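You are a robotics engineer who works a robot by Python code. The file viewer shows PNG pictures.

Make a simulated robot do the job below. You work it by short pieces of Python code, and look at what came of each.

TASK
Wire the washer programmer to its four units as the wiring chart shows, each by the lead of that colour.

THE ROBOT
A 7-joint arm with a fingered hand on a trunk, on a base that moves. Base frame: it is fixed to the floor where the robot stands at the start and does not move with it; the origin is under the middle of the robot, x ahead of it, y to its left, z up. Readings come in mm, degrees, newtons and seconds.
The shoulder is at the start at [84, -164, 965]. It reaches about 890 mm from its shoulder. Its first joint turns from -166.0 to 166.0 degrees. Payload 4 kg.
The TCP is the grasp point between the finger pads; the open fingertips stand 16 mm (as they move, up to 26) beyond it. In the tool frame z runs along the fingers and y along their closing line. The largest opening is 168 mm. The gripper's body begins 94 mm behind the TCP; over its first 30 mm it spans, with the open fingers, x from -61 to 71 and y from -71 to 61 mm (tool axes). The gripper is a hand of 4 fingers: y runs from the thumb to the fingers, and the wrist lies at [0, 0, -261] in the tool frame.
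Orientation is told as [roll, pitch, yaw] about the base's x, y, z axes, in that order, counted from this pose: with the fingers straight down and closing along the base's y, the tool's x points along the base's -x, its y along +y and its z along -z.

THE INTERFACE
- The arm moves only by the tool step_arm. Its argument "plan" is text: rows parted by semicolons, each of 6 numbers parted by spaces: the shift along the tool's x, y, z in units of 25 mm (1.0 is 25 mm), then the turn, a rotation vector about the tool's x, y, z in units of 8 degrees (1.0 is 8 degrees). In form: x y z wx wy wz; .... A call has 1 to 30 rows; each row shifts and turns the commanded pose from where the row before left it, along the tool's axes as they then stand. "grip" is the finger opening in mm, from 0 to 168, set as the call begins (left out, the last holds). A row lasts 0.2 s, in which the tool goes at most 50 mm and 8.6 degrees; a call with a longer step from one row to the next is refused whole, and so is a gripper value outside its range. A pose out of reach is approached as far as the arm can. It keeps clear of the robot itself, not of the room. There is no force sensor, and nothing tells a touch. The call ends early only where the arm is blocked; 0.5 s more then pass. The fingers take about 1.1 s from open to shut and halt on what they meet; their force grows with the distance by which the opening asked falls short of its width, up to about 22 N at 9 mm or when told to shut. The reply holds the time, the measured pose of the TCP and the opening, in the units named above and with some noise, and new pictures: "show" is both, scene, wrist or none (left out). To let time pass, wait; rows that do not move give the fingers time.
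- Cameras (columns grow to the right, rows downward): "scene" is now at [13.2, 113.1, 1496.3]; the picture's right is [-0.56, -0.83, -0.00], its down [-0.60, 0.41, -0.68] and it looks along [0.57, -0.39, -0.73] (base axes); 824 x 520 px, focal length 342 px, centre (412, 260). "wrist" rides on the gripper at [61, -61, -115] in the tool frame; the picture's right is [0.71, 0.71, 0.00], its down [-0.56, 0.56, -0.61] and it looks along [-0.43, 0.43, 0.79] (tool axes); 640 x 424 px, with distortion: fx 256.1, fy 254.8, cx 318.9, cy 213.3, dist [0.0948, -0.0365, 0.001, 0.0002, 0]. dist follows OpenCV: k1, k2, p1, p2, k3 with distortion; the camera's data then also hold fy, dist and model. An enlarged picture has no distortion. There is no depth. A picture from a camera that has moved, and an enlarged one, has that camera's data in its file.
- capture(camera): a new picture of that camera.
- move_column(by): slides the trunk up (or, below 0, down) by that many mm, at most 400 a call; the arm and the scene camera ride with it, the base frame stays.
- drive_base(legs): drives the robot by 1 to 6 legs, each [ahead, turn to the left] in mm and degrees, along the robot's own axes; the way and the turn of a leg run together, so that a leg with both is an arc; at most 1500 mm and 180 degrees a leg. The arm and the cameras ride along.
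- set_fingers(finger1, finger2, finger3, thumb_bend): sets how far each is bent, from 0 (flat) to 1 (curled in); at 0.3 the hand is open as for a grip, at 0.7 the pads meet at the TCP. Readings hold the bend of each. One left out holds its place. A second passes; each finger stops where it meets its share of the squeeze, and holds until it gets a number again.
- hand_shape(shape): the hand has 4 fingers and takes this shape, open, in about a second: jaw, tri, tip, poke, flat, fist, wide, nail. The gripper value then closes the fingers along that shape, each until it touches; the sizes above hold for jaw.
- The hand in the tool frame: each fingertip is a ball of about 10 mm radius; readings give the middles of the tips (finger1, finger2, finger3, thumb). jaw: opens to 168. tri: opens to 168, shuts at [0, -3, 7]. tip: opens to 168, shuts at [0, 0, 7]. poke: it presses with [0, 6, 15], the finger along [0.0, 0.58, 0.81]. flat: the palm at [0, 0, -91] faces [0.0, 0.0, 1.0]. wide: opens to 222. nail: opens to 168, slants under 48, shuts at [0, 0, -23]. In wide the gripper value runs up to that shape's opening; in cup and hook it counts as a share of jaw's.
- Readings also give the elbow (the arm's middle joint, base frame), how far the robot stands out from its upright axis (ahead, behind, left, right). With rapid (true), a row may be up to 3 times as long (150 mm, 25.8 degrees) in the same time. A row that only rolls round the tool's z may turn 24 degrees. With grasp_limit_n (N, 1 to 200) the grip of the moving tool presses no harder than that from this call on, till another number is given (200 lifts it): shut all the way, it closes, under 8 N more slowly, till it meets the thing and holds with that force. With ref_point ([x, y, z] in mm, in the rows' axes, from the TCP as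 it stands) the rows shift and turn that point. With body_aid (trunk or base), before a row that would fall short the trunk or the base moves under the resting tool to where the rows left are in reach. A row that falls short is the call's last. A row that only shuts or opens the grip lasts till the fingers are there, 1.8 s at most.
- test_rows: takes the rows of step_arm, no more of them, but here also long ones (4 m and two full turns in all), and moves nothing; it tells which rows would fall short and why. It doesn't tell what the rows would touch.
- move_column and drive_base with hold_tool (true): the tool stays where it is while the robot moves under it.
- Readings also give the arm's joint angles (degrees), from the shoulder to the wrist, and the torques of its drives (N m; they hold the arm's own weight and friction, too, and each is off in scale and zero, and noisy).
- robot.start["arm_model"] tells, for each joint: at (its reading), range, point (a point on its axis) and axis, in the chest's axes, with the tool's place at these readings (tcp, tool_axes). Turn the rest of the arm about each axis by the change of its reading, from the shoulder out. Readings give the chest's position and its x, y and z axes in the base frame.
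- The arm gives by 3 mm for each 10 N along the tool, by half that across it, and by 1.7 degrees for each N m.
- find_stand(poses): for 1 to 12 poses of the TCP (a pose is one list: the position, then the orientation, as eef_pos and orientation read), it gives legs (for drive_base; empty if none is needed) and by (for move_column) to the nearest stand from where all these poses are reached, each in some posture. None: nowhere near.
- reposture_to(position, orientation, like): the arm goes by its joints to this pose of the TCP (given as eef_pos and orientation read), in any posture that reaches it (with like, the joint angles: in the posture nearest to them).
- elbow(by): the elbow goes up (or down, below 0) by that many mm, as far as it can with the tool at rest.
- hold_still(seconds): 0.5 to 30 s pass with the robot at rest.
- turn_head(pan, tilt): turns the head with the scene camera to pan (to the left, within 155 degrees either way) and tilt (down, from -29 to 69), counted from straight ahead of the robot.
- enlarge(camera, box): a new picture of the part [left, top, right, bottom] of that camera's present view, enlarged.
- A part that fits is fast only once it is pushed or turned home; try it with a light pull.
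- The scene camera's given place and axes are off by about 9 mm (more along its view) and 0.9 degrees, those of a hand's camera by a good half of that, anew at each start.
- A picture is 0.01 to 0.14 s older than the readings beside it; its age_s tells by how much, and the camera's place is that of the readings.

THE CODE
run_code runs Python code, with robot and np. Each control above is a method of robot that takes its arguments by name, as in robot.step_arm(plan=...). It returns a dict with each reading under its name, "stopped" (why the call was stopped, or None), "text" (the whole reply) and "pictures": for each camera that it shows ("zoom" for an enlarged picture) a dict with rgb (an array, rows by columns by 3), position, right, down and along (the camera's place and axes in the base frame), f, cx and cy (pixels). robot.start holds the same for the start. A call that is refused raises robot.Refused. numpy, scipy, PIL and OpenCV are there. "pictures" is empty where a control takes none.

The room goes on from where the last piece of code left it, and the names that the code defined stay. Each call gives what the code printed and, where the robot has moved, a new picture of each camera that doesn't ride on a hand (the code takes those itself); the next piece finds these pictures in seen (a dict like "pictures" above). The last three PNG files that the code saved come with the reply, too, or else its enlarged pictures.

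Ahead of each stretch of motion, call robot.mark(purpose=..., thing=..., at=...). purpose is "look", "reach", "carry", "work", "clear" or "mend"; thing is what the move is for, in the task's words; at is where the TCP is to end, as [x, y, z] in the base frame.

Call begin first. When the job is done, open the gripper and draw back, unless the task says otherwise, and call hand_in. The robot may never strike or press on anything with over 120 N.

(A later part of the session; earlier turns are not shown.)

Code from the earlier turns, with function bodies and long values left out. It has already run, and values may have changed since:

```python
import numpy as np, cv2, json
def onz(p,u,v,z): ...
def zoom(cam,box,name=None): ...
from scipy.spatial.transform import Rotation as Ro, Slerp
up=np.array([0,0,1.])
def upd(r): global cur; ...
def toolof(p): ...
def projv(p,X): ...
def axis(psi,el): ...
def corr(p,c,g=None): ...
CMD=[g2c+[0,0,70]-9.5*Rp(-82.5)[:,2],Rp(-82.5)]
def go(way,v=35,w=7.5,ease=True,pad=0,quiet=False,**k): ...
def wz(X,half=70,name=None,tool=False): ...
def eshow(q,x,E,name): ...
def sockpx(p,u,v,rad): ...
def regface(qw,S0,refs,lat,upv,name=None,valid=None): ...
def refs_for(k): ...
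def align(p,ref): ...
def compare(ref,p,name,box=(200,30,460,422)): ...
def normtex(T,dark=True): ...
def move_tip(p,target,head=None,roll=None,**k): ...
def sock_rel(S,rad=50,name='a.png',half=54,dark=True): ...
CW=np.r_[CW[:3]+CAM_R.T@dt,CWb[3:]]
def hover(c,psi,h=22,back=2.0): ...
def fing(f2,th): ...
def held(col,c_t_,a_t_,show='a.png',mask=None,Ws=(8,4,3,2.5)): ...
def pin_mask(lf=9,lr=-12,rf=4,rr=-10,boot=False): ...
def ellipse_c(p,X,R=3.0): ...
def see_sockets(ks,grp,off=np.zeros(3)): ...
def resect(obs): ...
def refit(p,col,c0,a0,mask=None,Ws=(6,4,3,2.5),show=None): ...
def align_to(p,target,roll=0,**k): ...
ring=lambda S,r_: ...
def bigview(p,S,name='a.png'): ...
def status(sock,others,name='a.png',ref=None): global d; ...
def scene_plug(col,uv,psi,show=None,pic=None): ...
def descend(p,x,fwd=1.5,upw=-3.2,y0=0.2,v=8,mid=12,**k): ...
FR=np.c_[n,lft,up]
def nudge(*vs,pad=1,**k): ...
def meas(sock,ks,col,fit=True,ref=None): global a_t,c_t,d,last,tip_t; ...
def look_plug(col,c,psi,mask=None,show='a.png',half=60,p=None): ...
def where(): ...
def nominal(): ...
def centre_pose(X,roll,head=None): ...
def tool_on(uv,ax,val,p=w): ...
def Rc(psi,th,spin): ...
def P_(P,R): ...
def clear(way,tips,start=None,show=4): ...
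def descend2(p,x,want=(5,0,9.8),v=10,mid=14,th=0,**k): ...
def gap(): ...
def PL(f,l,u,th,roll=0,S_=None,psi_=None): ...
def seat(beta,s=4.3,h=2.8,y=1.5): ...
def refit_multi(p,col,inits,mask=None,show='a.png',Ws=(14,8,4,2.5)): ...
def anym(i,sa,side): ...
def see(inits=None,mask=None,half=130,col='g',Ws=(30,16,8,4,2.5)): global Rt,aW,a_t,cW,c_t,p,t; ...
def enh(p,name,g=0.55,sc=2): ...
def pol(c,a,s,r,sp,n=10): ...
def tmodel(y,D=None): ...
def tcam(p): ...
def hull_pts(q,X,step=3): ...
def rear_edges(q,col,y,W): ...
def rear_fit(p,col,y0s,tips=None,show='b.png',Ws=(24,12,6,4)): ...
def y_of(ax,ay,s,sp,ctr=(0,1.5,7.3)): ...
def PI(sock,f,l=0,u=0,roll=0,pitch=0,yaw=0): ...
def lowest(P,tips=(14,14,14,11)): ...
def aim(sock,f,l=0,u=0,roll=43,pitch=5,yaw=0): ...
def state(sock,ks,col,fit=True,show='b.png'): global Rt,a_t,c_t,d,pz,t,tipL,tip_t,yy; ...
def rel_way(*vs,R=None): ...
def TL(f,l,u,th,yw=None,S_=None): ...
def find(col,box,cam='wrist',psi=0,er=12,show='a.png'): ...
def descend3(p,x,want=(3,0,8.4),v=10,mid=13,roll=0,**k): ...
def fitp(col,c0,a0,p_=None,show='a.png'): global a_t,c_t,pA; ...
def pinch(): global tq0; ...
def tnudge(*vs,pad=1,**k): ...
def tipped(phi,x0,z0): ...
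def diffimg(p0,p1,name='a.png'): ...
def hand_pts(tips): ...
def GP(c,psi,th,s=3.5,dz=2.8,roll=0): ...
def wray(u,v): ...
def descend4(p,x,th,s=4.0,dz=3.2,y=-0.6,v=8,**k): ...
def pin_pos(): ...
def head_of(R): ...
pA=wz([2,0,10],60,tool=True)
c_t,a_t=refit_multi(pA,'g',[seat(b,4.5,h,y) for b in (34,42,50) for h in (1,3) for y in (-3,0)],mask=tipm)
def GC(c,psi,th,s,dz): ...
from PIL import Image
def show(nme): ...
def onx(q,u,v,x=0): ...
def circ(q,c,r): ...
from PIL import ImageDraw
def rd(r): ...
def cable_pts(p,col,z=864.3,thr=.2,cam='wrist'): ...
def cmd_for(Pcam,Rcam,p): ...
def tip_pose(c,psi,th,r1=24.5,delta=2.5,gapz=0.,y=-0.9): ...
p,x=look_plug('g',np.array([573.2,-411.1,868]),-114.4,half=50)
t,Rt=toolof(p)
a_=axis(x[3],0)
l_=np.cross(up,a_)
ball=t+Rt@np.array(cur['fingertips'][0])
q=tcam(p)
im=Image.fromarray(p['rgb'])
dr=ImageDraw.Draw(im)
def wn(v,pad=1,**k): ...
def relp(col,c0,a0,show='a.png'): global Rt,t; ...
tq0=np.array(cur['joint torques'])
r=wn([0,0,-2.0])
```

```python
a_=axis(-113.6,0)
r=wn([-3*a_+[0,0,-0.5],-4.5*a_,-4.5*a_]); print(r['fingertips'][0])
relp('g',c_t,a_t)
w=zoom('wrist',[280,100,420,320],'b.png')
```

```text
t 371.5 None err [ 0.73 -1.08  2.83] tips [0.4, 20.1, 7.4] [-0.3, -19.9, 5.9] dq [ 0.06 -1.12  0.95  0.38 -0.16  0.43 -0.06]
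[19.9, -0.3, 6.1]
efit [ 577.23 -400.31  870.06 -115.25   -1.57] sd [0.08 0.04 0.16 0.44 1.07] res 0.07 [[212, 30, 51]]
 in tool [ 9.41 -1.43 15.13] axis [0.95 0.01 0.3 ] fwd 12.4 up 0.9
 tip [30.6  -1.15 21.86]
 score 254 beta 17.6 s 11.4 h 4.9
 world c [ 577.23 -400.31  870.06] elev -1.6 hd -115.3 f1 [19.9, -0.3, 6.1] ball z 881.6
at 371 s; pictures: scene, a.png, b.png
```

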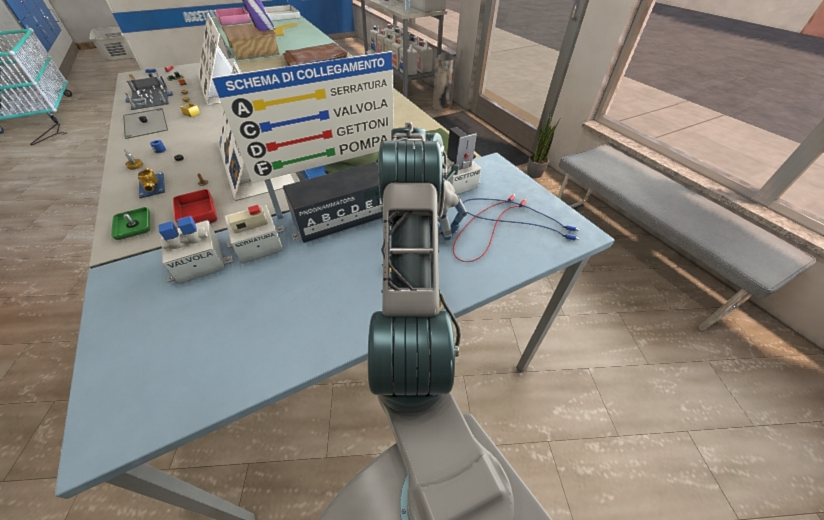

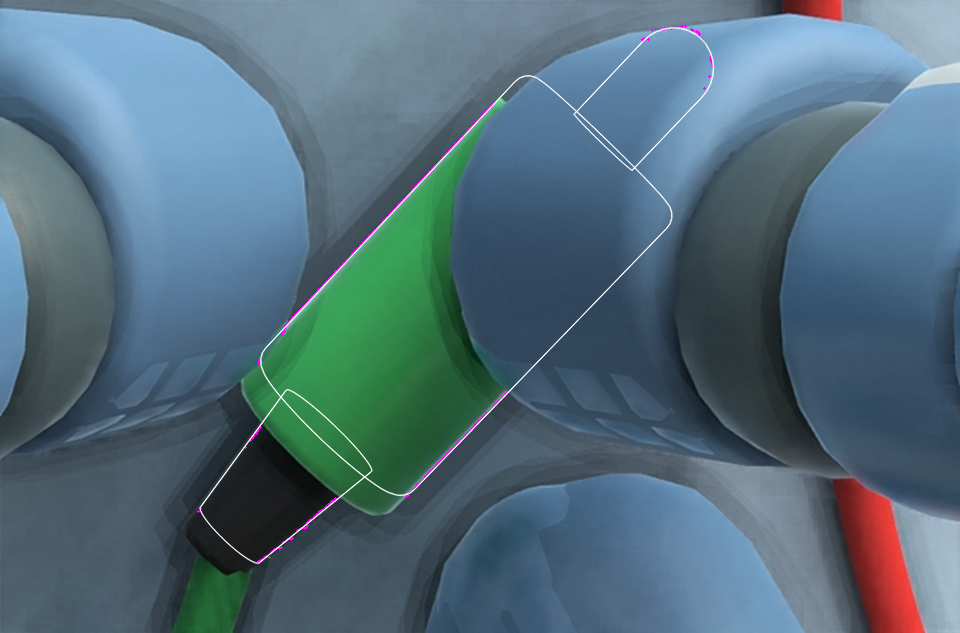

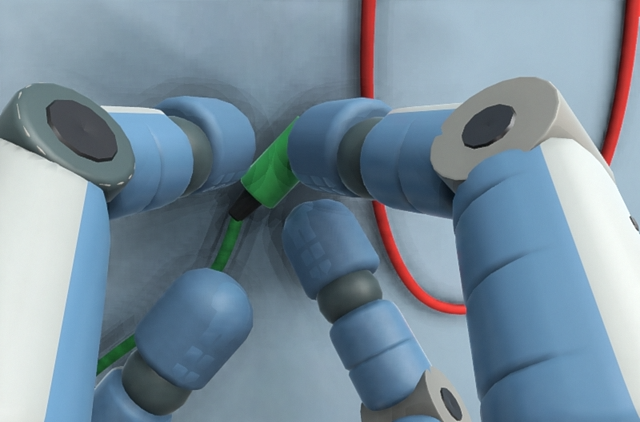

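```python
rd(cur); print(cur['joint torques'],tq0)
relp('g',c_t-2.2*a_t,[0.97,0,0.26])
```

```text
371.5 fingers [0.65, 0.65, 0.73, 0.65] [[19.9, -0.3, 6.1], [0.4, 20.1, 7.4], [-20.7, -0.3, -25.3], [-0.3, -19.9, 5.9]] 13.5
[-0.02, 0.07, -14.98, -5.33, 0.21, 0.02, -0.07] [ -0.08   1.19 -15.93  -5.71   0.37  -0.41  -0.01]
efit [ 578.17 -398.64  870.48 -114.16    1.41] sd [0.03 0.03 0.09 0.1  0.25] res 0.08 [[261, 6, 79]]
 in tool [ 7.7  -1.6  14.21] axis [ 0.97 -0.01  0.25] fwd 10.5 up 0.3
 tip [29.2  -1.75 19.83]
 score 301 beta 14.6 s 9.3 h 5.0
 world c [ 578.17 -398.64  870.48] elev 1.4 hd -114.2 f1 [19.9, -0.3, 6.1] ball z 881.6
at 371 s; pictures: a.png
```

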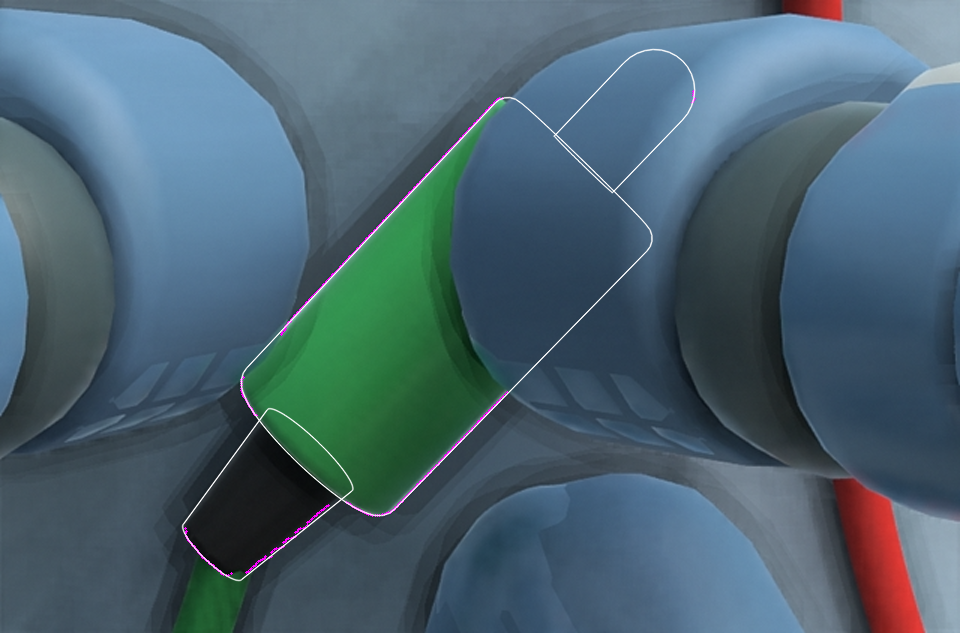

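```python
robot.mark(purpose='reach',thing='second green plug',at=[float(v) for v in CMD[0]+5*a_])
tq0=np.array(cur['joint torques'])
r=wn([0.5*a_],pad=0,grasp_limit_n=8); print(r['fingertips'][0])
r=upd(robot.set_fingers(finger1=0.632)); rd(r); print('dq',np.array(r['joint torques'])-tq0)
def relm(col,inits,show='a.png'):
    global c_t,a_t,t,Rt,pA
    pA=wz([10,0,10],55,tool=True); c_t,a_t=refit_multi(pA,col,inits,mask=anyb,show=show); t,Rt=toolof(pA); aw=Rt@a_t; cw=t+Rt@c_t
    print(' world c',cw,'elev %.1f'%np.degrees(np.arcsin(aw[2])),'hd %.1f'%np.degrees(np.arctan2(aw[1],aw[0])),'f1',cur['fingertips'][0],'ball z %.1f'%(t+Rt@np.array(cur['fingertips'][0]))[2])
def anyb(i,sa,side): return np.ones(len(sa),bool) if i!=1 else np.zeros(len(sa),bool)
def bsh(b,s,h,y=-1.3):
    b=np.radians(b); a=np.array([np.cos(b),0,np.sin(b)]); return (np.array([0,y,7.])+s*a+h*np.array([-np.sin(b),0,np.cos(b)]),a)
relm('g',[bsh(15,9.3,5),bsh(15,13,5),bsh(22,9.5,3.5),bsh(28,9,2),bsh(28,11,2)])
```

```text
t 372.2 None err [1.52 1.17 3.23] tips [0.4, 20.1, 7.4] [-0.3, -19.9, 5.9] dq [ 1.14  0.74  0.28  0.06  0.21 -0.34  0.01]
[20.9, 0.0, 5.6]
373.1 fingers [0.64, 0.65, 0.73, 0.65] [[23.2, -0.4, 4.8], [0.4, 20.1, 7.4], [-20.7, -0.3, -25.3], [-0.3, -19.9, 5.9]] 15.6
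dq [ 0.6   0.59 -0.9  -0.31  0.3  -0.27  0.  ]
efit [ 577.46 -399.21  871.19 -114.11   -2.38] sd [0.03 0.03 0.09 0.13 0.31] res 0.09 [[290, 0, 77]]
 in tool [ 9.1  -1.09 13.42] axis [ 0.95 -0.01  0.32] fwd 11.0 up 1.9
 tip [30.2  -1.24 20.43]
 score 336 beta 18.4 s 10.7 h 3.2
 world c [ 577.46 -399.21  871.19] elev -2.4 hd -114.1 f1 [23.2, -0.4, 4.8] ball z 883.4
at 373 s; pictures: scene, a.png
```

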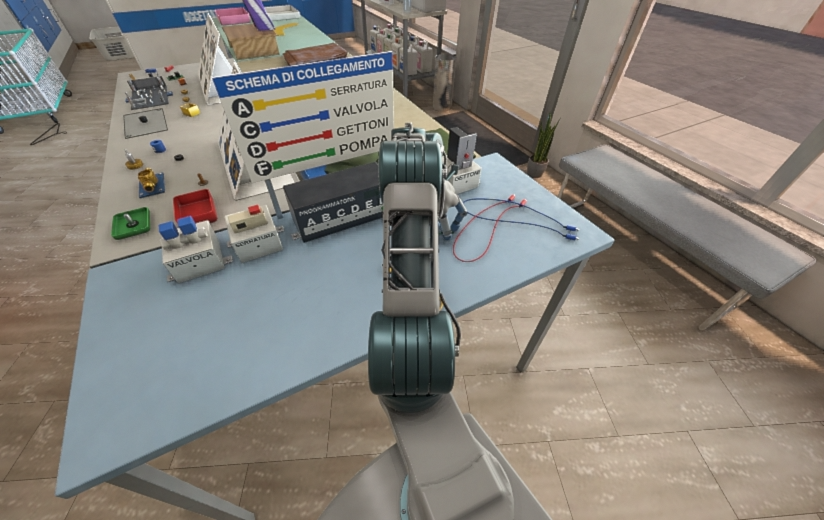

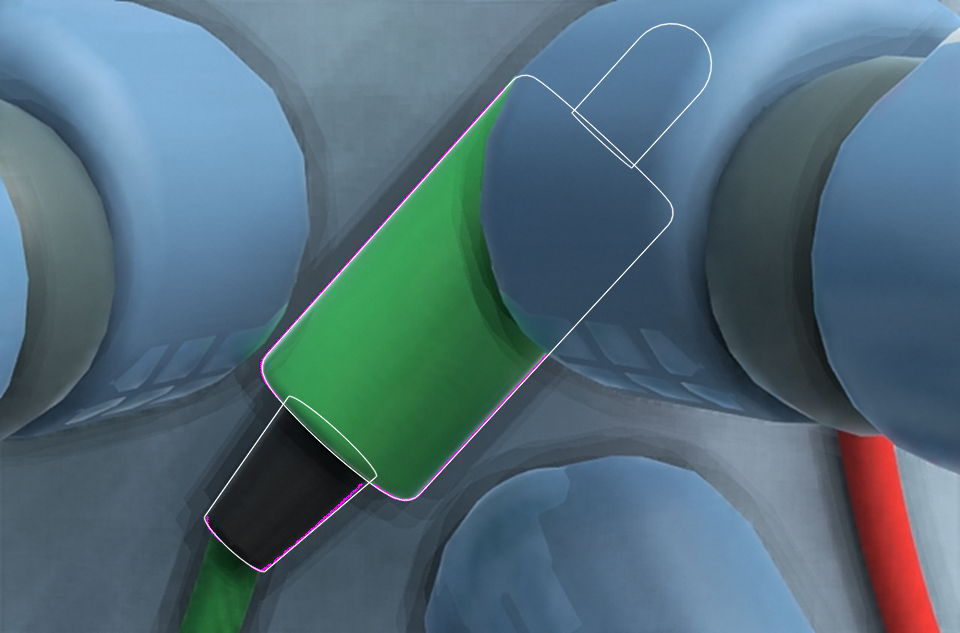

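```python
r=wn([2*a_+[0,0,-0.1],2*a_+[0,0,-0.3]]); rd(r)
relm('g',[bsh(18,10.7,3.2),bsh(25,9.5,2),bsh(32,8,0.5),bsh(36,7,-0.5),bsh(30,10,1)])
```

```text
t 374.1 None err [-0.45 -0.27  2.33] tips [0.4, 20.1, 7.4] [-0.3, -19.9, 5.9] dq [ 0.83  0.76 -1.37 -0.65  0.17 -0.37  0.  ]
374.1 fingers [0.62, 0.65, 0.73, 0.65] [[25.7, -0.2, 7.3], [0.4, 20.1, 7.4], [-20.7, -0.3, -25.3], [-0.3, -19.9, 5.9]] 17.8
efit [ 578.9  -398.42  871.51 -113.68    0.85] sd [0.02 0.03 0.07 0.09 0.21] res 0.12 [[359, 0, 69]]
 in tool [ 4.67 -1.7  12.21] axis [ 0.97 -0.01  0.26] fwd 7.0 up -0.4
 tip [26.14 -2.   17.98]
 score 371 beta 15.0 s 5.9 h 3.8
 world c [ 578.9  -398.42  871.51] elev 0.9 hd -113.7 f1 [25.7, -0.2, 7.3] ball z 882.0
at 374 s; pictures: scene, a.png
```

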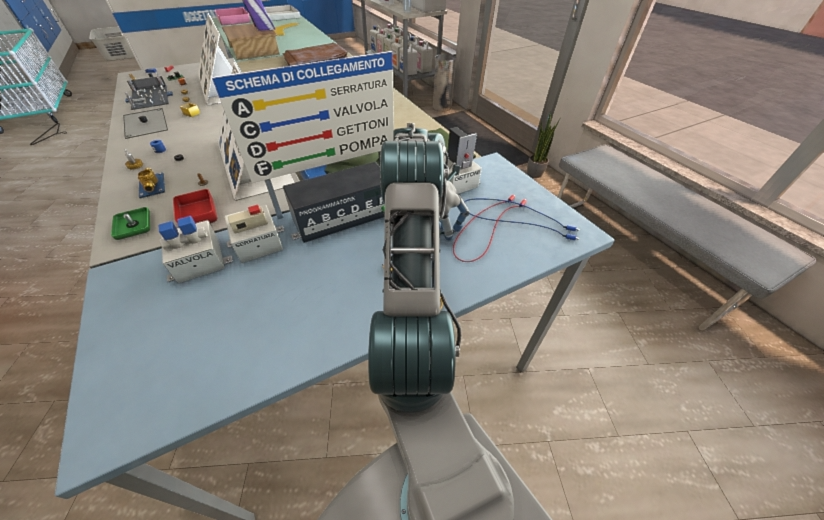

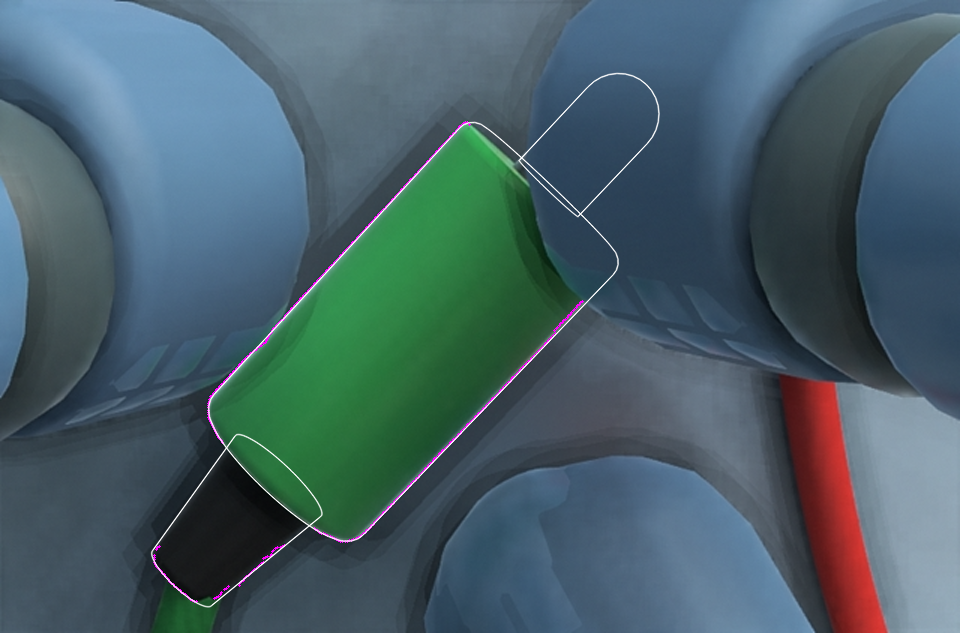

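```python
robot.mark(purpose='mend',thing='second green plug',at=[float(v) for v in CMD[0]-8*a_])
# plug position with its height fixed as in the earlier pictures
q=corr(pA,CW); cw=t+Rt@c_t; cg=onz(q,*projv(q,cw)[0],868.7); hg=-113.7; a_=axis(hg,0); print(cg)
tgt=cmd_for(*tip_pose(cg,hg,27,r1=21.5,delta=6.5,gapz=2.5,y=-0.4),pA)
r=go([(CMD[0]+[0,0,4.5],CMD[1]),tgt],v=5,w=4,pad=0)
r=upd(robot.set_fingers(finger1=0.648)); rd(r)
relm('g',[bsh(27,12,8),bsh(27,10,8),bsh(27,12,6)])
def ballrel():
    q=corr(pA,CW); cw=t+Rt@c_t; c=onz(q,*projv(q,cw)[0],868.7); b=t+Rt@np.array(cur['fingertips'][0]); pc=t+Rt@[0,0,7.]; l_=np.cross(up,a_)
    print('ball rel plug(z fixed): along %.1f side %.1f up %.1f;  pinch along %.1f side %.1f up %.1f'%((b-c)@a_,(b-c)@l_,(b-c)[2],(pc-c)@a_,(pc-c)@l_,(pc-c)[2]))
ballrel()
```

```text
[ 577.92 -397.59  868.7 ]
t 375.4 err [ 1.17 -0.09  2.32] [ 0.01  0.22 -0.16] q [8.7, 17.3, 52.7, 68.3, 44.1, 49.1, 141.8] 
 bend [0.63, 0.65, 0.73, 0.65] tips [0.4, 20.1, 7.4] [-0.3, -19.9, 5.9] chest z 1091.1
376.3 fingers [0.64, 0.65, 0.73, 0.65] [[22.2, 0.0, 6.3], [0.4, 20.1, 7.4], [-20.7, -0.3, -25.3], [-0.3, -19.9, 5.9]] 15.2
efit [ 578.7  -398.42  870.1  -112.95    2.98] sd [0.05 0.03 0.13 0.2  0.53] res 0.16 [[265, 0, 88]]
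 in tool [ 7.61 -1.02 18.21] axis [ 0.91 -0.01  0.41] fwd 13.3 up -2.5
 tip [27.89 -1.3  27.33]
 score 296 beta 24.2 s 11.5 h 7.1
 world c [ 578.7  -398.42  870.1 ] elev 3.0 hd -113.0 f1 [22.2, 0.0, 6.3] ball z 887.4
ball rel plug(z fixed): along 7.4 side -0.4 up 18.7;  pinch along -12.0 side -0.4 up 7.9
at 376 s; pictures: scene, a.png
```

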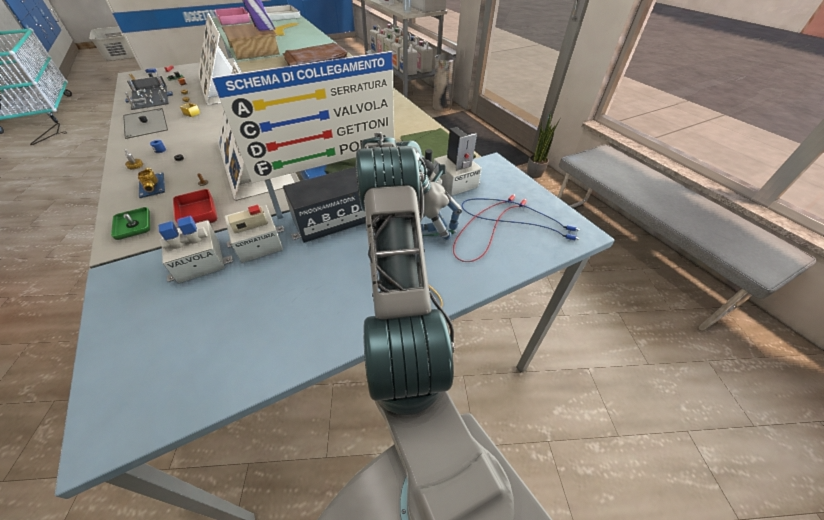

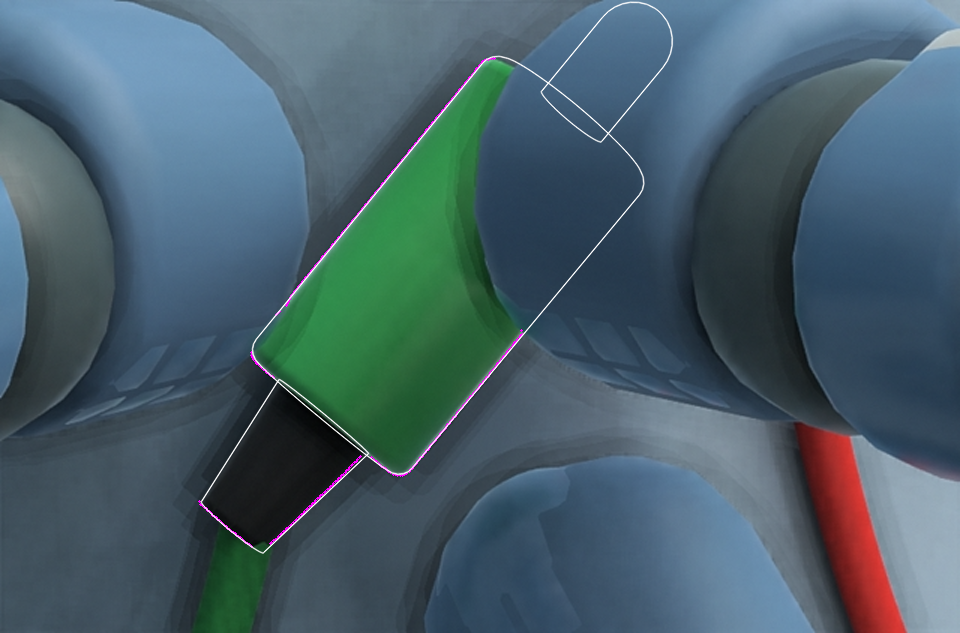

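```python
tq0=np.array(cur['joint torques'])
def about(pt_tool,dth,shift):
    """new commanded pose: lean changed by dth about a tool point, plus a world shift"""
    P,R=CMD; R2=R@Ro.from_rotvec([0,np.radians(dth),0]).as_matrix(); pt=np.array(pt_tool,float)
    return (P+R@pt-R2@pt+np.array(shift,float),R2)
tg=about([22,0,7],-3,[0,0,-5.5]); print('lean',np.degrees(np.arccos(-tg[1][2,2])))
r=go([tg],v=3,pad=1,ease=False); rd(r); print('dq',np.array(r['joint torques'])-tq0)
relm('g',[bsh(24,12,4),bsh(24,10,4),bsh(24,12,3)]); ballrel()
```

```text
lean 24.021410940715796
t 377.3 err [0.71 1.06 2.13] [-0.25  0.13 -0.18] q [8.9, 18.9, 51.9, 69.2, 39.7, 50.1, 143.5] 
 bend [0.64, 0.65, 0.73, 0.65] tips [0.4, 20.1, 7.4] [-0.3, -19.9, 5.9] chest z 1091.1
377.3 fingers [0.64, 0.65, 0.73, 0.65] [[23.6, 0.0, 7.0], [0.4, 20.1, 7.4], [-20.7, -0.3, -25.3], [-0.3, -19.9, 5.9]] 15.1
dq [-0.27  0.03  0.44  0.27 -0.2   0.19  0.  ]
efit [ 577.66 -398.29  870.74 -113.28    1.93] sd [0.04 0.03 0.11 0.2  0.5 ] res 0.13 [[266, 0, 86]]
 in tool [10.15 -0.67 14.57] axis [ 0.92 -0.01  0.38] fwd 12.5 up 1.8
 tip [30.71 -0.82 23.03]
 score 315 beta 22.4 s 12.3 h 3.1
 world c [ 577.66 -398.29  870.74] elev 1.9 hd -113.3 f1 [23.6, 0.0, 7.0] ball z 883.2
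ball rel plug(z fixed): along 9.0 side 0.2 up 14.5;  pinch along -12.5 side 0.2 up 4.8
at 377 s; pictures: scene, a.png
```

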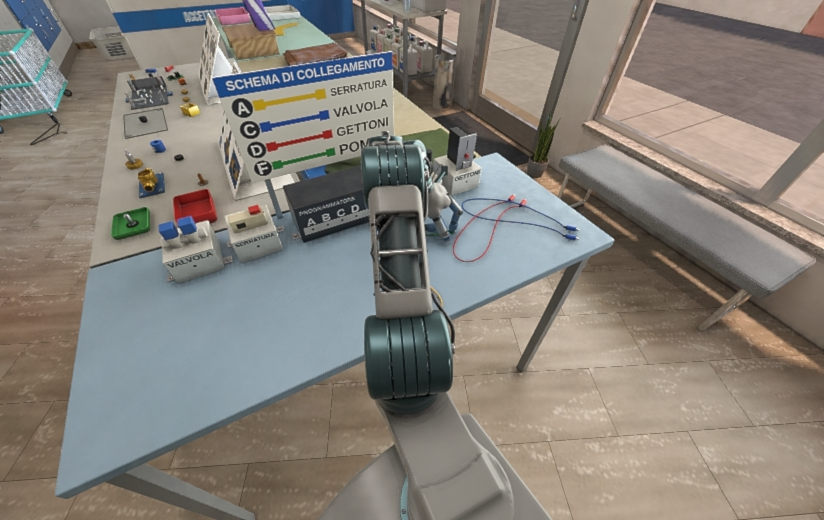

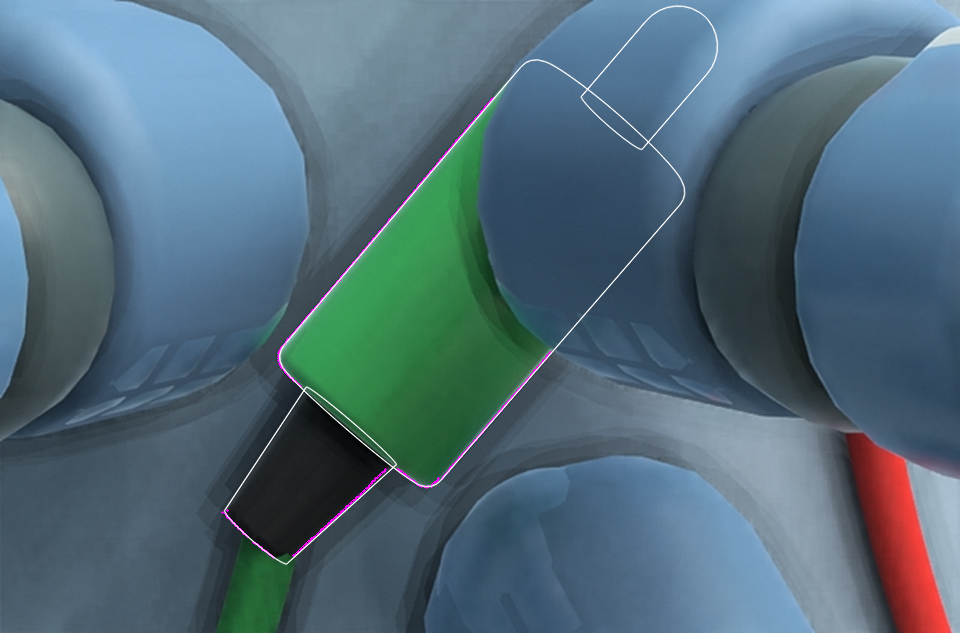

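```python
r=wn([[0,0,-1.5],1.5*a_,1.5*a_]); rd(r)
relm('g',[bsh(22,12.3,3.1),bsh(28,11,1),bsh(33,10,0),bsh(24,9,2)]); ballrel()
```

```text
t 378.7 None err [1.91 0.09 3.73] tips [0.4, 20.1, 7.4] [-0.3, -19.9, 5.9] dq [ 0.6  -0.07  1.64  0.43 -0.17  0.31 -0.06]
378.7 fingers [0.65, 0.65, 0.73, 0.65] [[21.0, 0.0, 5.9], [0.4, 20.1, 7.4], [-20.7, -0.3, -25.3], [-0.3, -19.9, 5.9]] 13.8
efit [ 580.25 -399.48  870.86 -113.25    2.14] sd [0.03 0.03 0.1  0.18 0.44] res 0.12 [[254, 0, 88]]
 in tool [ 8.53 -0.43 13.33] axis [ 0.93 -0.01  0.38] fwd 10.5 up 1.6
 tip [29.1  -0.61 21.76]
 score 301 beta 22.3 s 10.3 h 2.6
 world c [ 580.25 -399.48  870.86] elev 2.1 hd -113.2 f1 [21.0, 0.0, 5.9] ball z 882.8
ball rel plug(z fixed): along 8.2 side 0.5 up 14.1;  pinch along -10.5 side 0.5 up 4.4
at 379 s; pictures: scene, a.png
```

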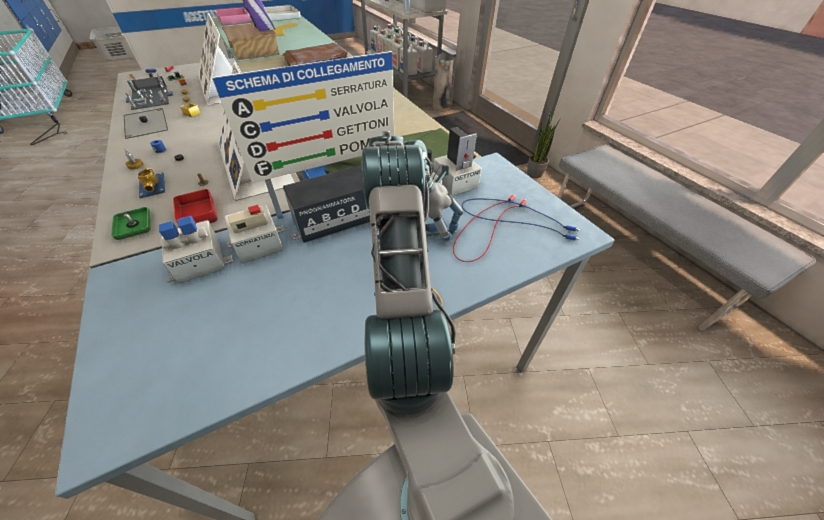

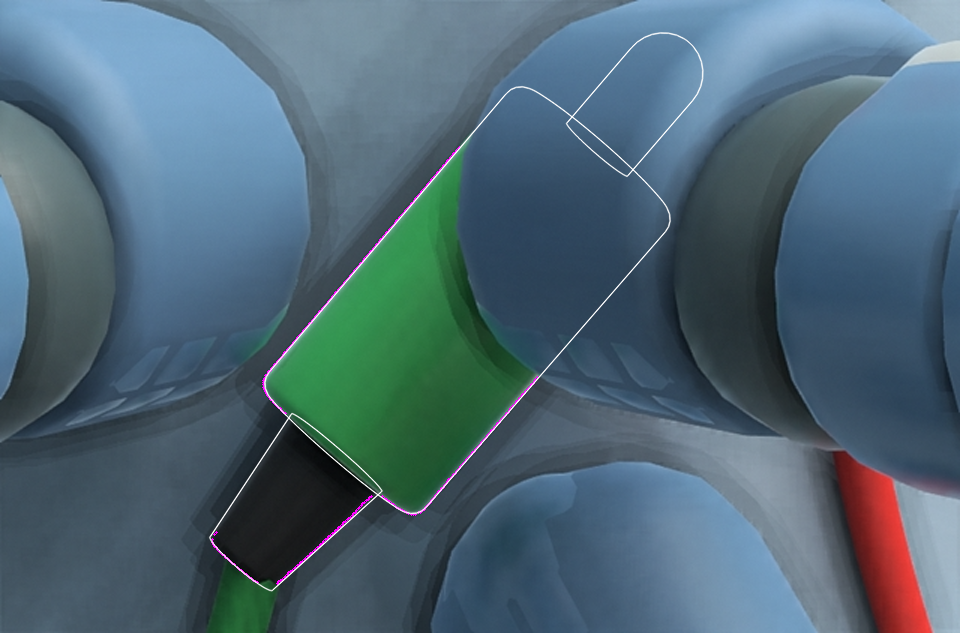

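```python
r=wn([1.5*a_,1.5*a_]); rd(r)
relm('g',[bsh(22,10.3,2.6),bsh(28,9.5,1),bsh(33,9,-0.5),bsh(24,8,2)]); ballrel()
```

```text
t 379.3 None err [2.14 0.96 3.73] tips [0.4, 20.1, 7.4] [-0.3, -19.9, 5.9] dq [ 0.92  0.24  1.93  0.35 -0.1   0.15 -0.03]
379.3 fingers [0.66, 0.65, 0.73, 0.65] [[18.4, -0.5, 4.4], [0.4, 20.1, 7.4], [-20.7, -0.3, -25.3], [-0.3, -19.9, 5.9]] 12.6
efit [ 578.79 -399.42  870.37 -113.32    1.77] sd [0.03 0.03 0.1  0.16 0.39] res 0.09 [[259, 0, 87]]
 in tool [ 6.25 -0.58 12.46] axis [ 0.92 -0.01  0.38] fwd 8.3 up 0.6
 tip [26.78 -0.7  20.99]
 score 306 beta 22.6 s 7.9 h 2.6
 world c [ 578.79 -399.42  870.37] elev 1.8 hd -113.3 f1 [18.4, -0.5, 4.4] ball z 882.7
ball rel plug(z fixed): along 7.7 side 0.6 up 14.0;  pinch along -8.0 side 0.1 up 4.1
at 379 s; pictures: scene, a.png
```

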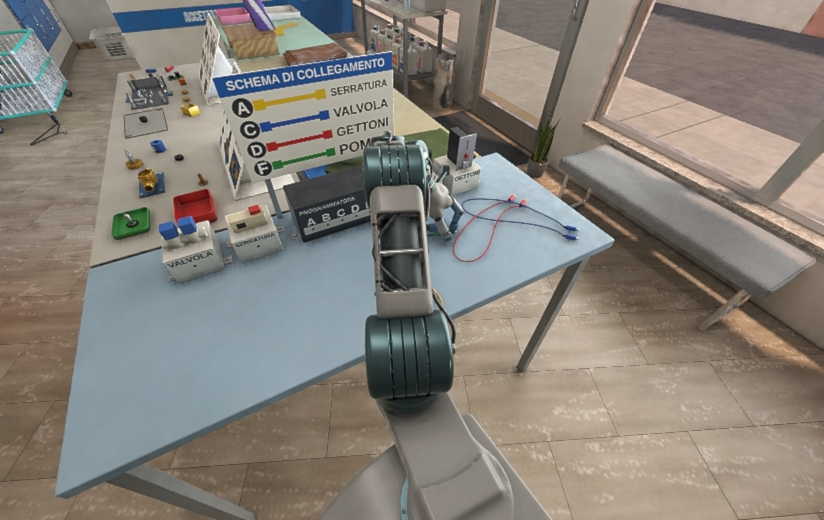

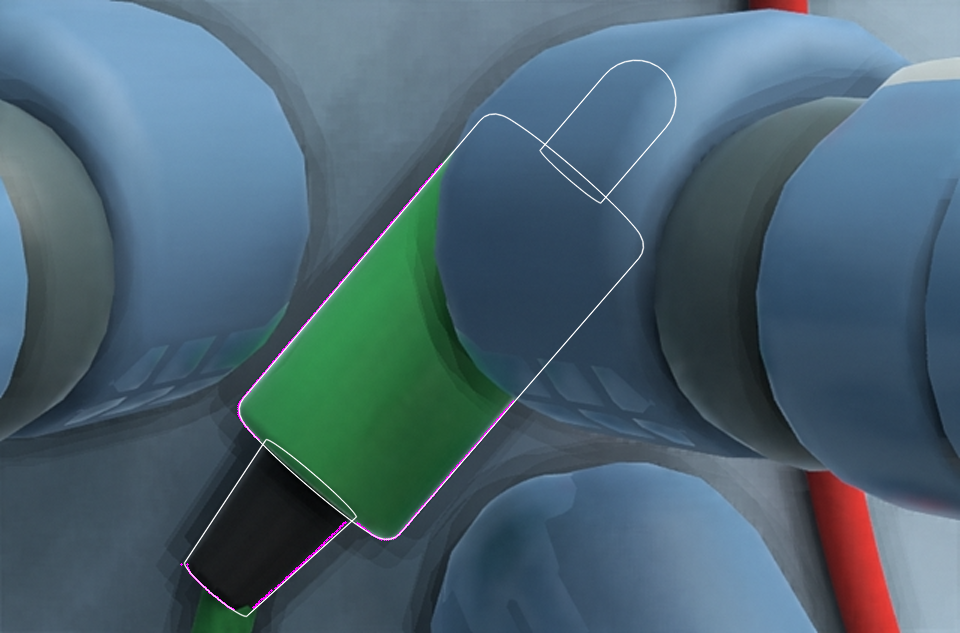

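```python
r=wn([1.25*a_,1.25*a_]); rd(r)
relm('g',[bsh(22.6,7.9,2.6),bsh(22.6,5.5,2.6),bsh(28,6.5,1),bsh(33,6.5,-0.5),bsh(38,6.5,-2)]); ballrel()
```

```text
t 380.1 None err [2.29 1.47 4.03] tips [0.4, 20.1, 7.4] [-0.3, -19.9, 5.9] dq [ 1.17  1.04  1.95  1.2  -0.19  0.18 -0.02]
380.1 fingers [0.66, 0.65, 0.73, 0.65] [[18.3, 0.4, 5.3], [0.4, 20.1, 7.4], [-20.7, -0.3, -25.3], [-0.3, -19.9, 5.9]] 12.2
efit [ 578.3  -399.89  871.7  -112.     -2.12] sd [0.03 0.04 0.09 0.22 0.53] res 0.06 [[280, 0, 53]]
 in tool [ 5.15 -0.87 10.27] axis [ 0.89 -0.03  0.45] fwd 6.0 up 1.3
 tip [25.04 -1.5  20.19]
 score 289 beta 26.5 s 6.1 h 0.6
 world c [ 578.3  -399.89  871.7 ] elev -2.1 hd -112.0 f1 [18.3, 0.4, 5.3] ball z 881.6
ball rel plug(z fixed): along 9.9 side 0.1 up 12.9;  pinch along -6.1 side 0.5 up 3.8
at 380 s; pictures: scene, a.png
```

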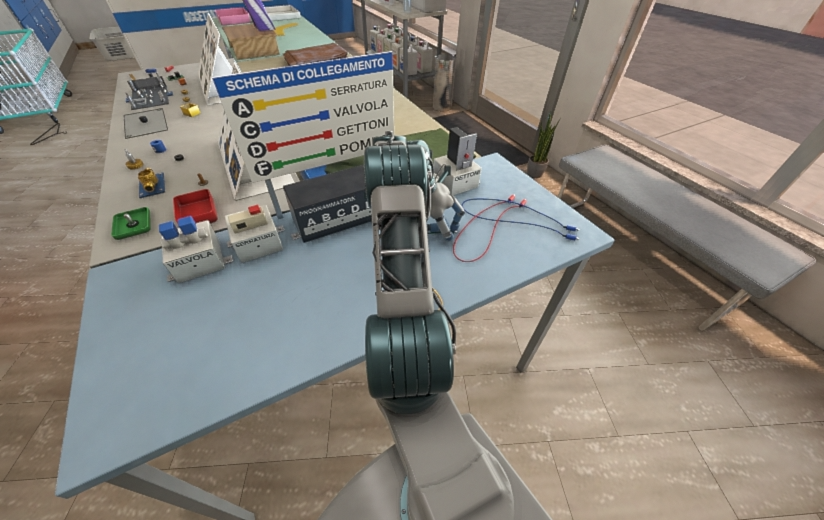

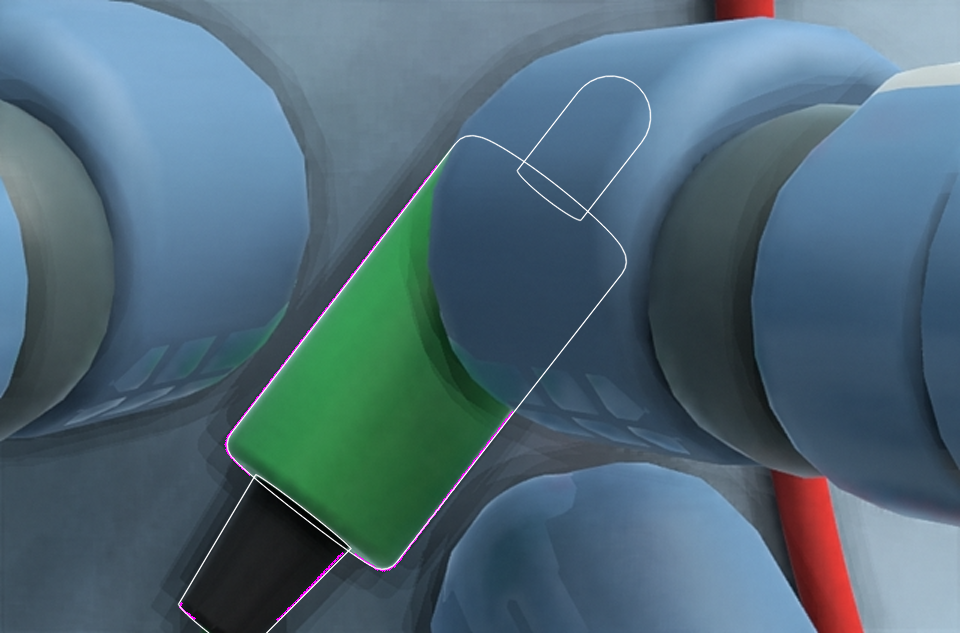

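```python
r=wn([1.0*a_,1.0*a_]); rd(r)
def relm(col,inits,show='a.png'):
    global c_t,a_t,t,Rt,pA
    pA=wz([3,0,8],55,tool=True); c_t,a_t=refit_multi(pA,col,inits,mask=anyb,show=show); t,Rt=toolof(pA); aw=Rt@a_t; cw=t+Rt@c_t
    print(' world c',cw,'elev %.1f'%np.degrees(np.arcsin(aw[2])),'hd %.1f'%np.degrees(np.arctan2(aw[1],aw[0])),'f1',cur['fingertips'][0],'ball z %.1f'%(t+Rt@np.array(cur['fingertips'][0]))[2])
relm('g',[bsh(26.5,6.1,0.6),bsh(22.6,4,2.6),bsh(32,5,-1),bsh(37,5,-2.5),bsh(43,5,-4)]); ballrel()
```

```text
t 381.0 None err [2.18 0.58 3.53] tips [0.4, 20.1, 7.4] [-0.3, -19.9, 5.9] dq [ 1.2   0.25  2.51  0.82 -0.3   0.23 -0.04]
381.0 fingers [0.67, 0.65, 0.73, 0.65] [[18.3, 0.4, 5.3], [0.4, 20.1, 7.4], [-20.7, -0.3, -25.3], [-0.3, -19.9, 5.9]] 11.7
efit [ 577.93 -399.65  873.16 -114.14   -8.8 ] sd [0.04 0.03 0.09 0.33 0.78] res 0.1 [[265, 0, 98]]
 in tool [ 4.34 -0.33  9.5 ] axis [0.84 0.01 0.55] fwd 4.8 up 1.3
 tip [22.94 -0.13 21.67]
 score 295 beta 33.2 s 5.0 h -0.3
 world c [ 577.93 -399.65  873.16] elev -8.8 hd -114.1 f1 [18.3, 0.4, 5.3] ball z 882.7
ball rel plug(z fixed): along 10.9 side 1.3 up 14.0;  pinch along -5.0 side 1.7 up 4.9
at 381 s; pictures: scene, a.png
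```

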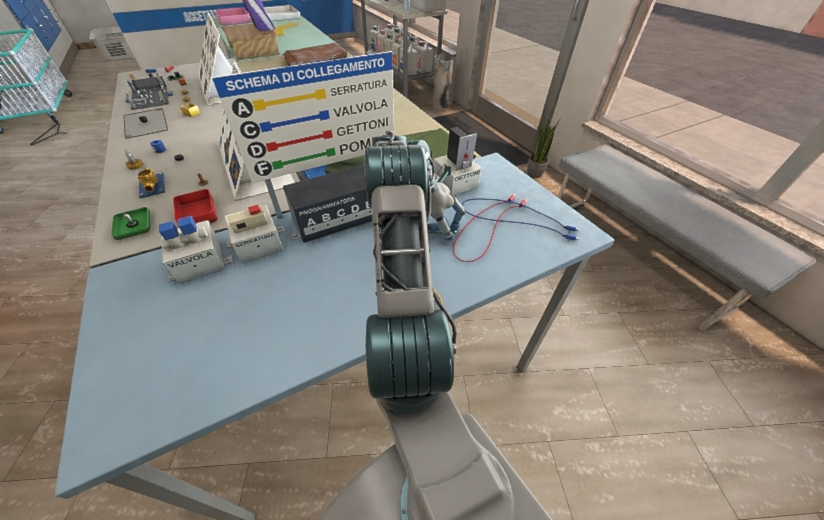

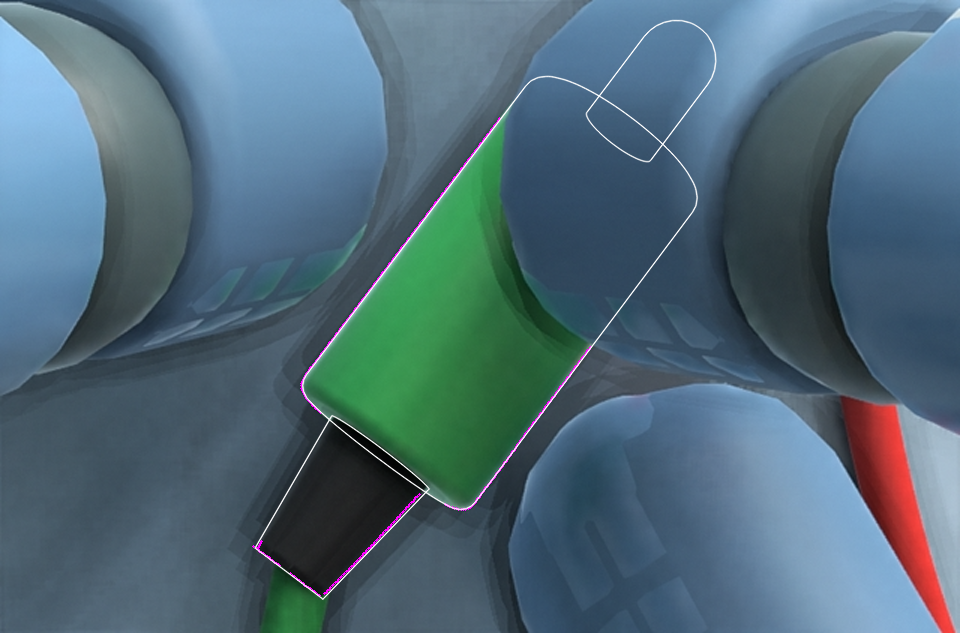

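```python
r=wn([0.75*a_+[0,0,-0.15],0.75*a_+[0,0,-0.15]]); rd(r)
relm('g',[bsh(33,5,-0.3),bsh(22.6,3,2.6),bsh(38,4.3,-2),bsh(43,4,-3.5),bsh(49,4,-5)]); ballrel()
```

```text
t 382.1 None err [2.43 2.19 3.93] tips [0.6, 18.8, 6.6] [-0.3, -19.9, 5.9] dq [ 1.01  0.33  2.61  0.87 -0.15  0.35 -0.05]
382.1 fingers [0.67, 0.65, 0.73, 0.65] [[17.3, -0.4, 3.9], [0.6, 18.8, 6.6], [-20.7, -0.3, -25.3], [-0.3, -19.9, 5.9]] 11.6
efit [ 578.59 -400.97  872.69 -112.51  -10.26] sd [0.03 0.05 0.09 0.26 0.58] res 0.07 [[278, 0, 86]]
 in tool [ 3.63 -0.62  8.34] axis [ 0.82 -0.02  0.57] fwd 3.5 up 1.6
 tip [21.95 -1.05 20.93]
 score 305 beta 34.5 s 3.7 h -1.0
 world c [ 578.59 -400.97  872.69] elev -10.3 hd -112.5 f1 [17.3, -0.4, 3.9] ball z 882.3
ball rel plug(z fixed): along 10.6 side 1.5 up 13.6;  pinch along -3.9 side 1.2 up 3.7
at 382 s; pictures: scene, a.png
```

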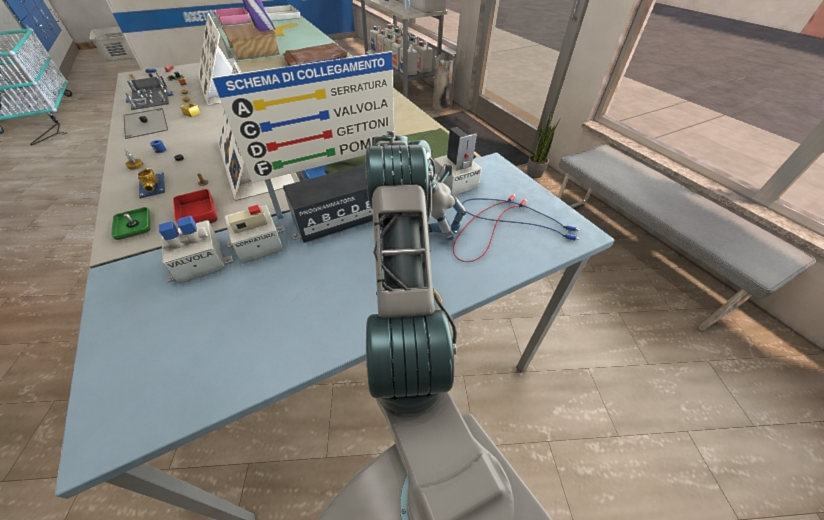

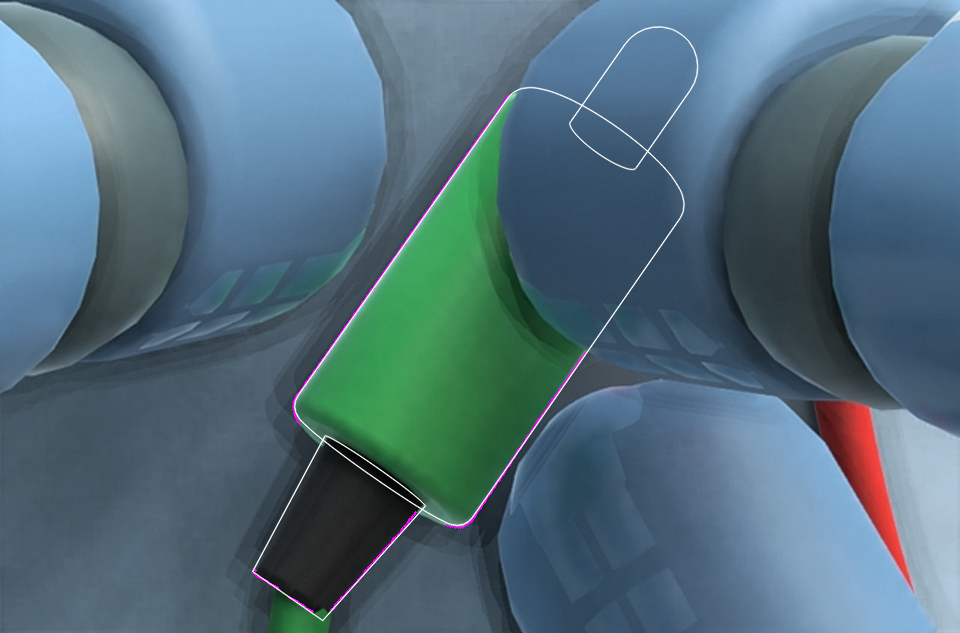

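```python
pinch(); rd(cur)
relm('g',[bsh(34.5,3.7,-1),bsh(30,3.7,0),bsh(38,4.3,-2),bsh(34.5,3.7,-1,y=-2.5),bsh(34.5,3.7,-1,y=0.5)])
```

```text
bend [0.65, 0.66, 0.73, 0.69] [-0.1 18.1  6.6] [  0.2 -13.    8.3] dist 31.1 dq [-0.34 -0.07  0.13  0.67  0.    0.4  -0.01] None
383.7 [-0.1, 18.1, 6.6] [0.5, -10.4, 7.4] 28.5
383.7 fingers [0.65, 0.66, 0.73, 0.7] [[20.4, 0.7, 6.1], [-0.1, 18.1, 6.6], [-20.7, -0.3, -25.3], [0.5, -10.4, 7.4]] 7.9
efit [ 581.38 -400.21  880.81 -111.74   -1.27] sd [0.15 0.13 0.37 0.33 0.6 ] res 0.19 [[152, 0, 87]]
 in tool [ 4.81 -3.8   1.39] axis [ 0.9  -0.03  0.43] fwd -0.6 up 7.4
 tip [24.84 -4.58 11.  ]
 score 178 beta 25.6 s 1.9 h -7.1
 world c [ 581.38 -400.21  880.81] elev -1.3 hd -111.7 f1 [20.4, 0.7, 6.1] ball z 882.9
at 384 s; pictures: scene, a.png
```

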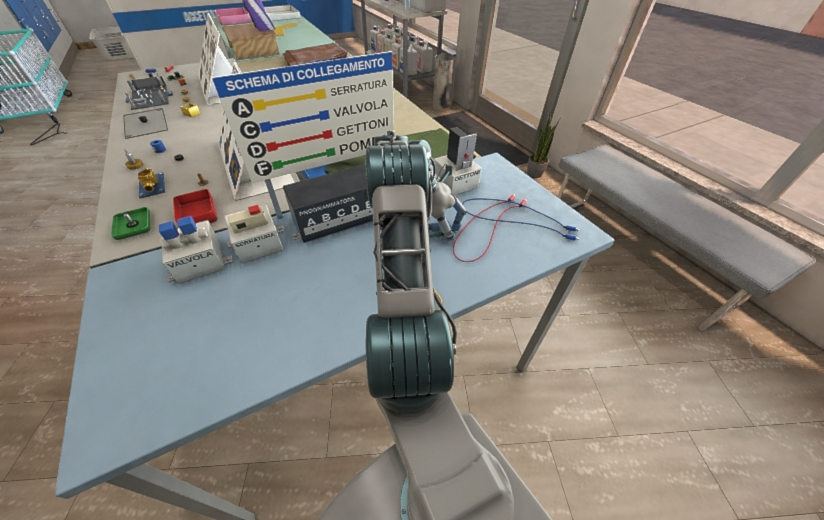

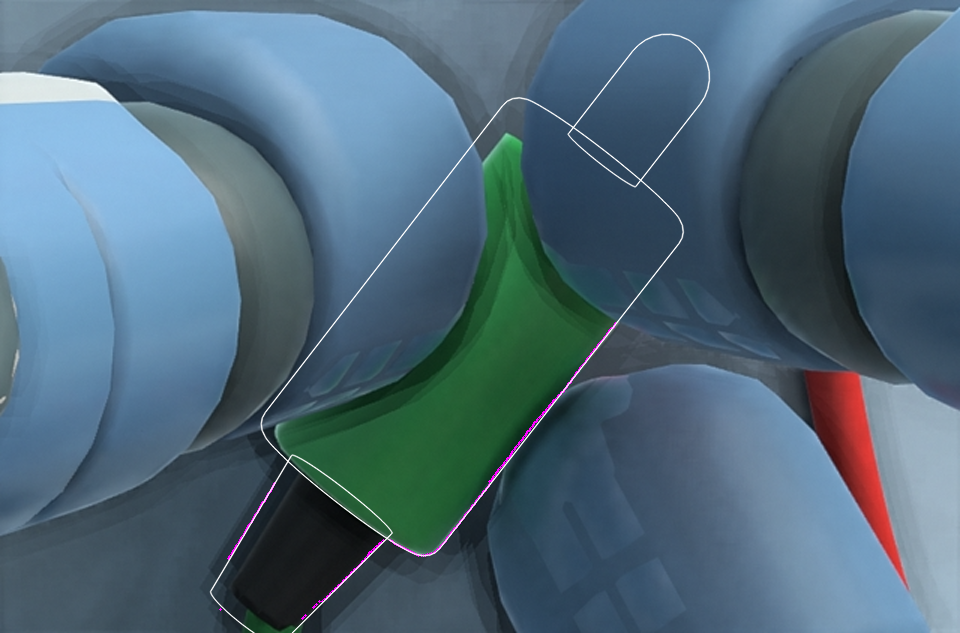

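```python
def nothumb(i,sa,side):
    if i==1: return np.zeros(len(sa),bool)
    if i==2: return np.ones(len(sa),bool)
    return np.where(side<0,(sa<-11)|(sa>11.5),sa<3)
c_t,a_t=refit_multi(pA,'g',[bsh(b,s,h,y) for b,s,h,y in [(23,3,3,2),(23,3,4,2.5),(28,3,1.5,2),(32,3,0,1.5),(23,3,2,1)]],mask=nothumb,show='a.png',Ws=(8,5,3,2.5))
```

```text
efit [ 581.39 -400.21  880.81 -111.74   -1.29] sd [0.16 0.13 0.38 0.34 0.6 ] res 0.22 [[131, 0, 87]]
 in tool [ 4.81 -3.81  1.39] axis [ 0.9  -0.04  0.43] fwd -0.6 up 7.4
 tip [24.84 -4.59 11.  ]
 score 156 beta 25.6 s 1.9 h -7.1
at 384 s; pictures: a.png
```

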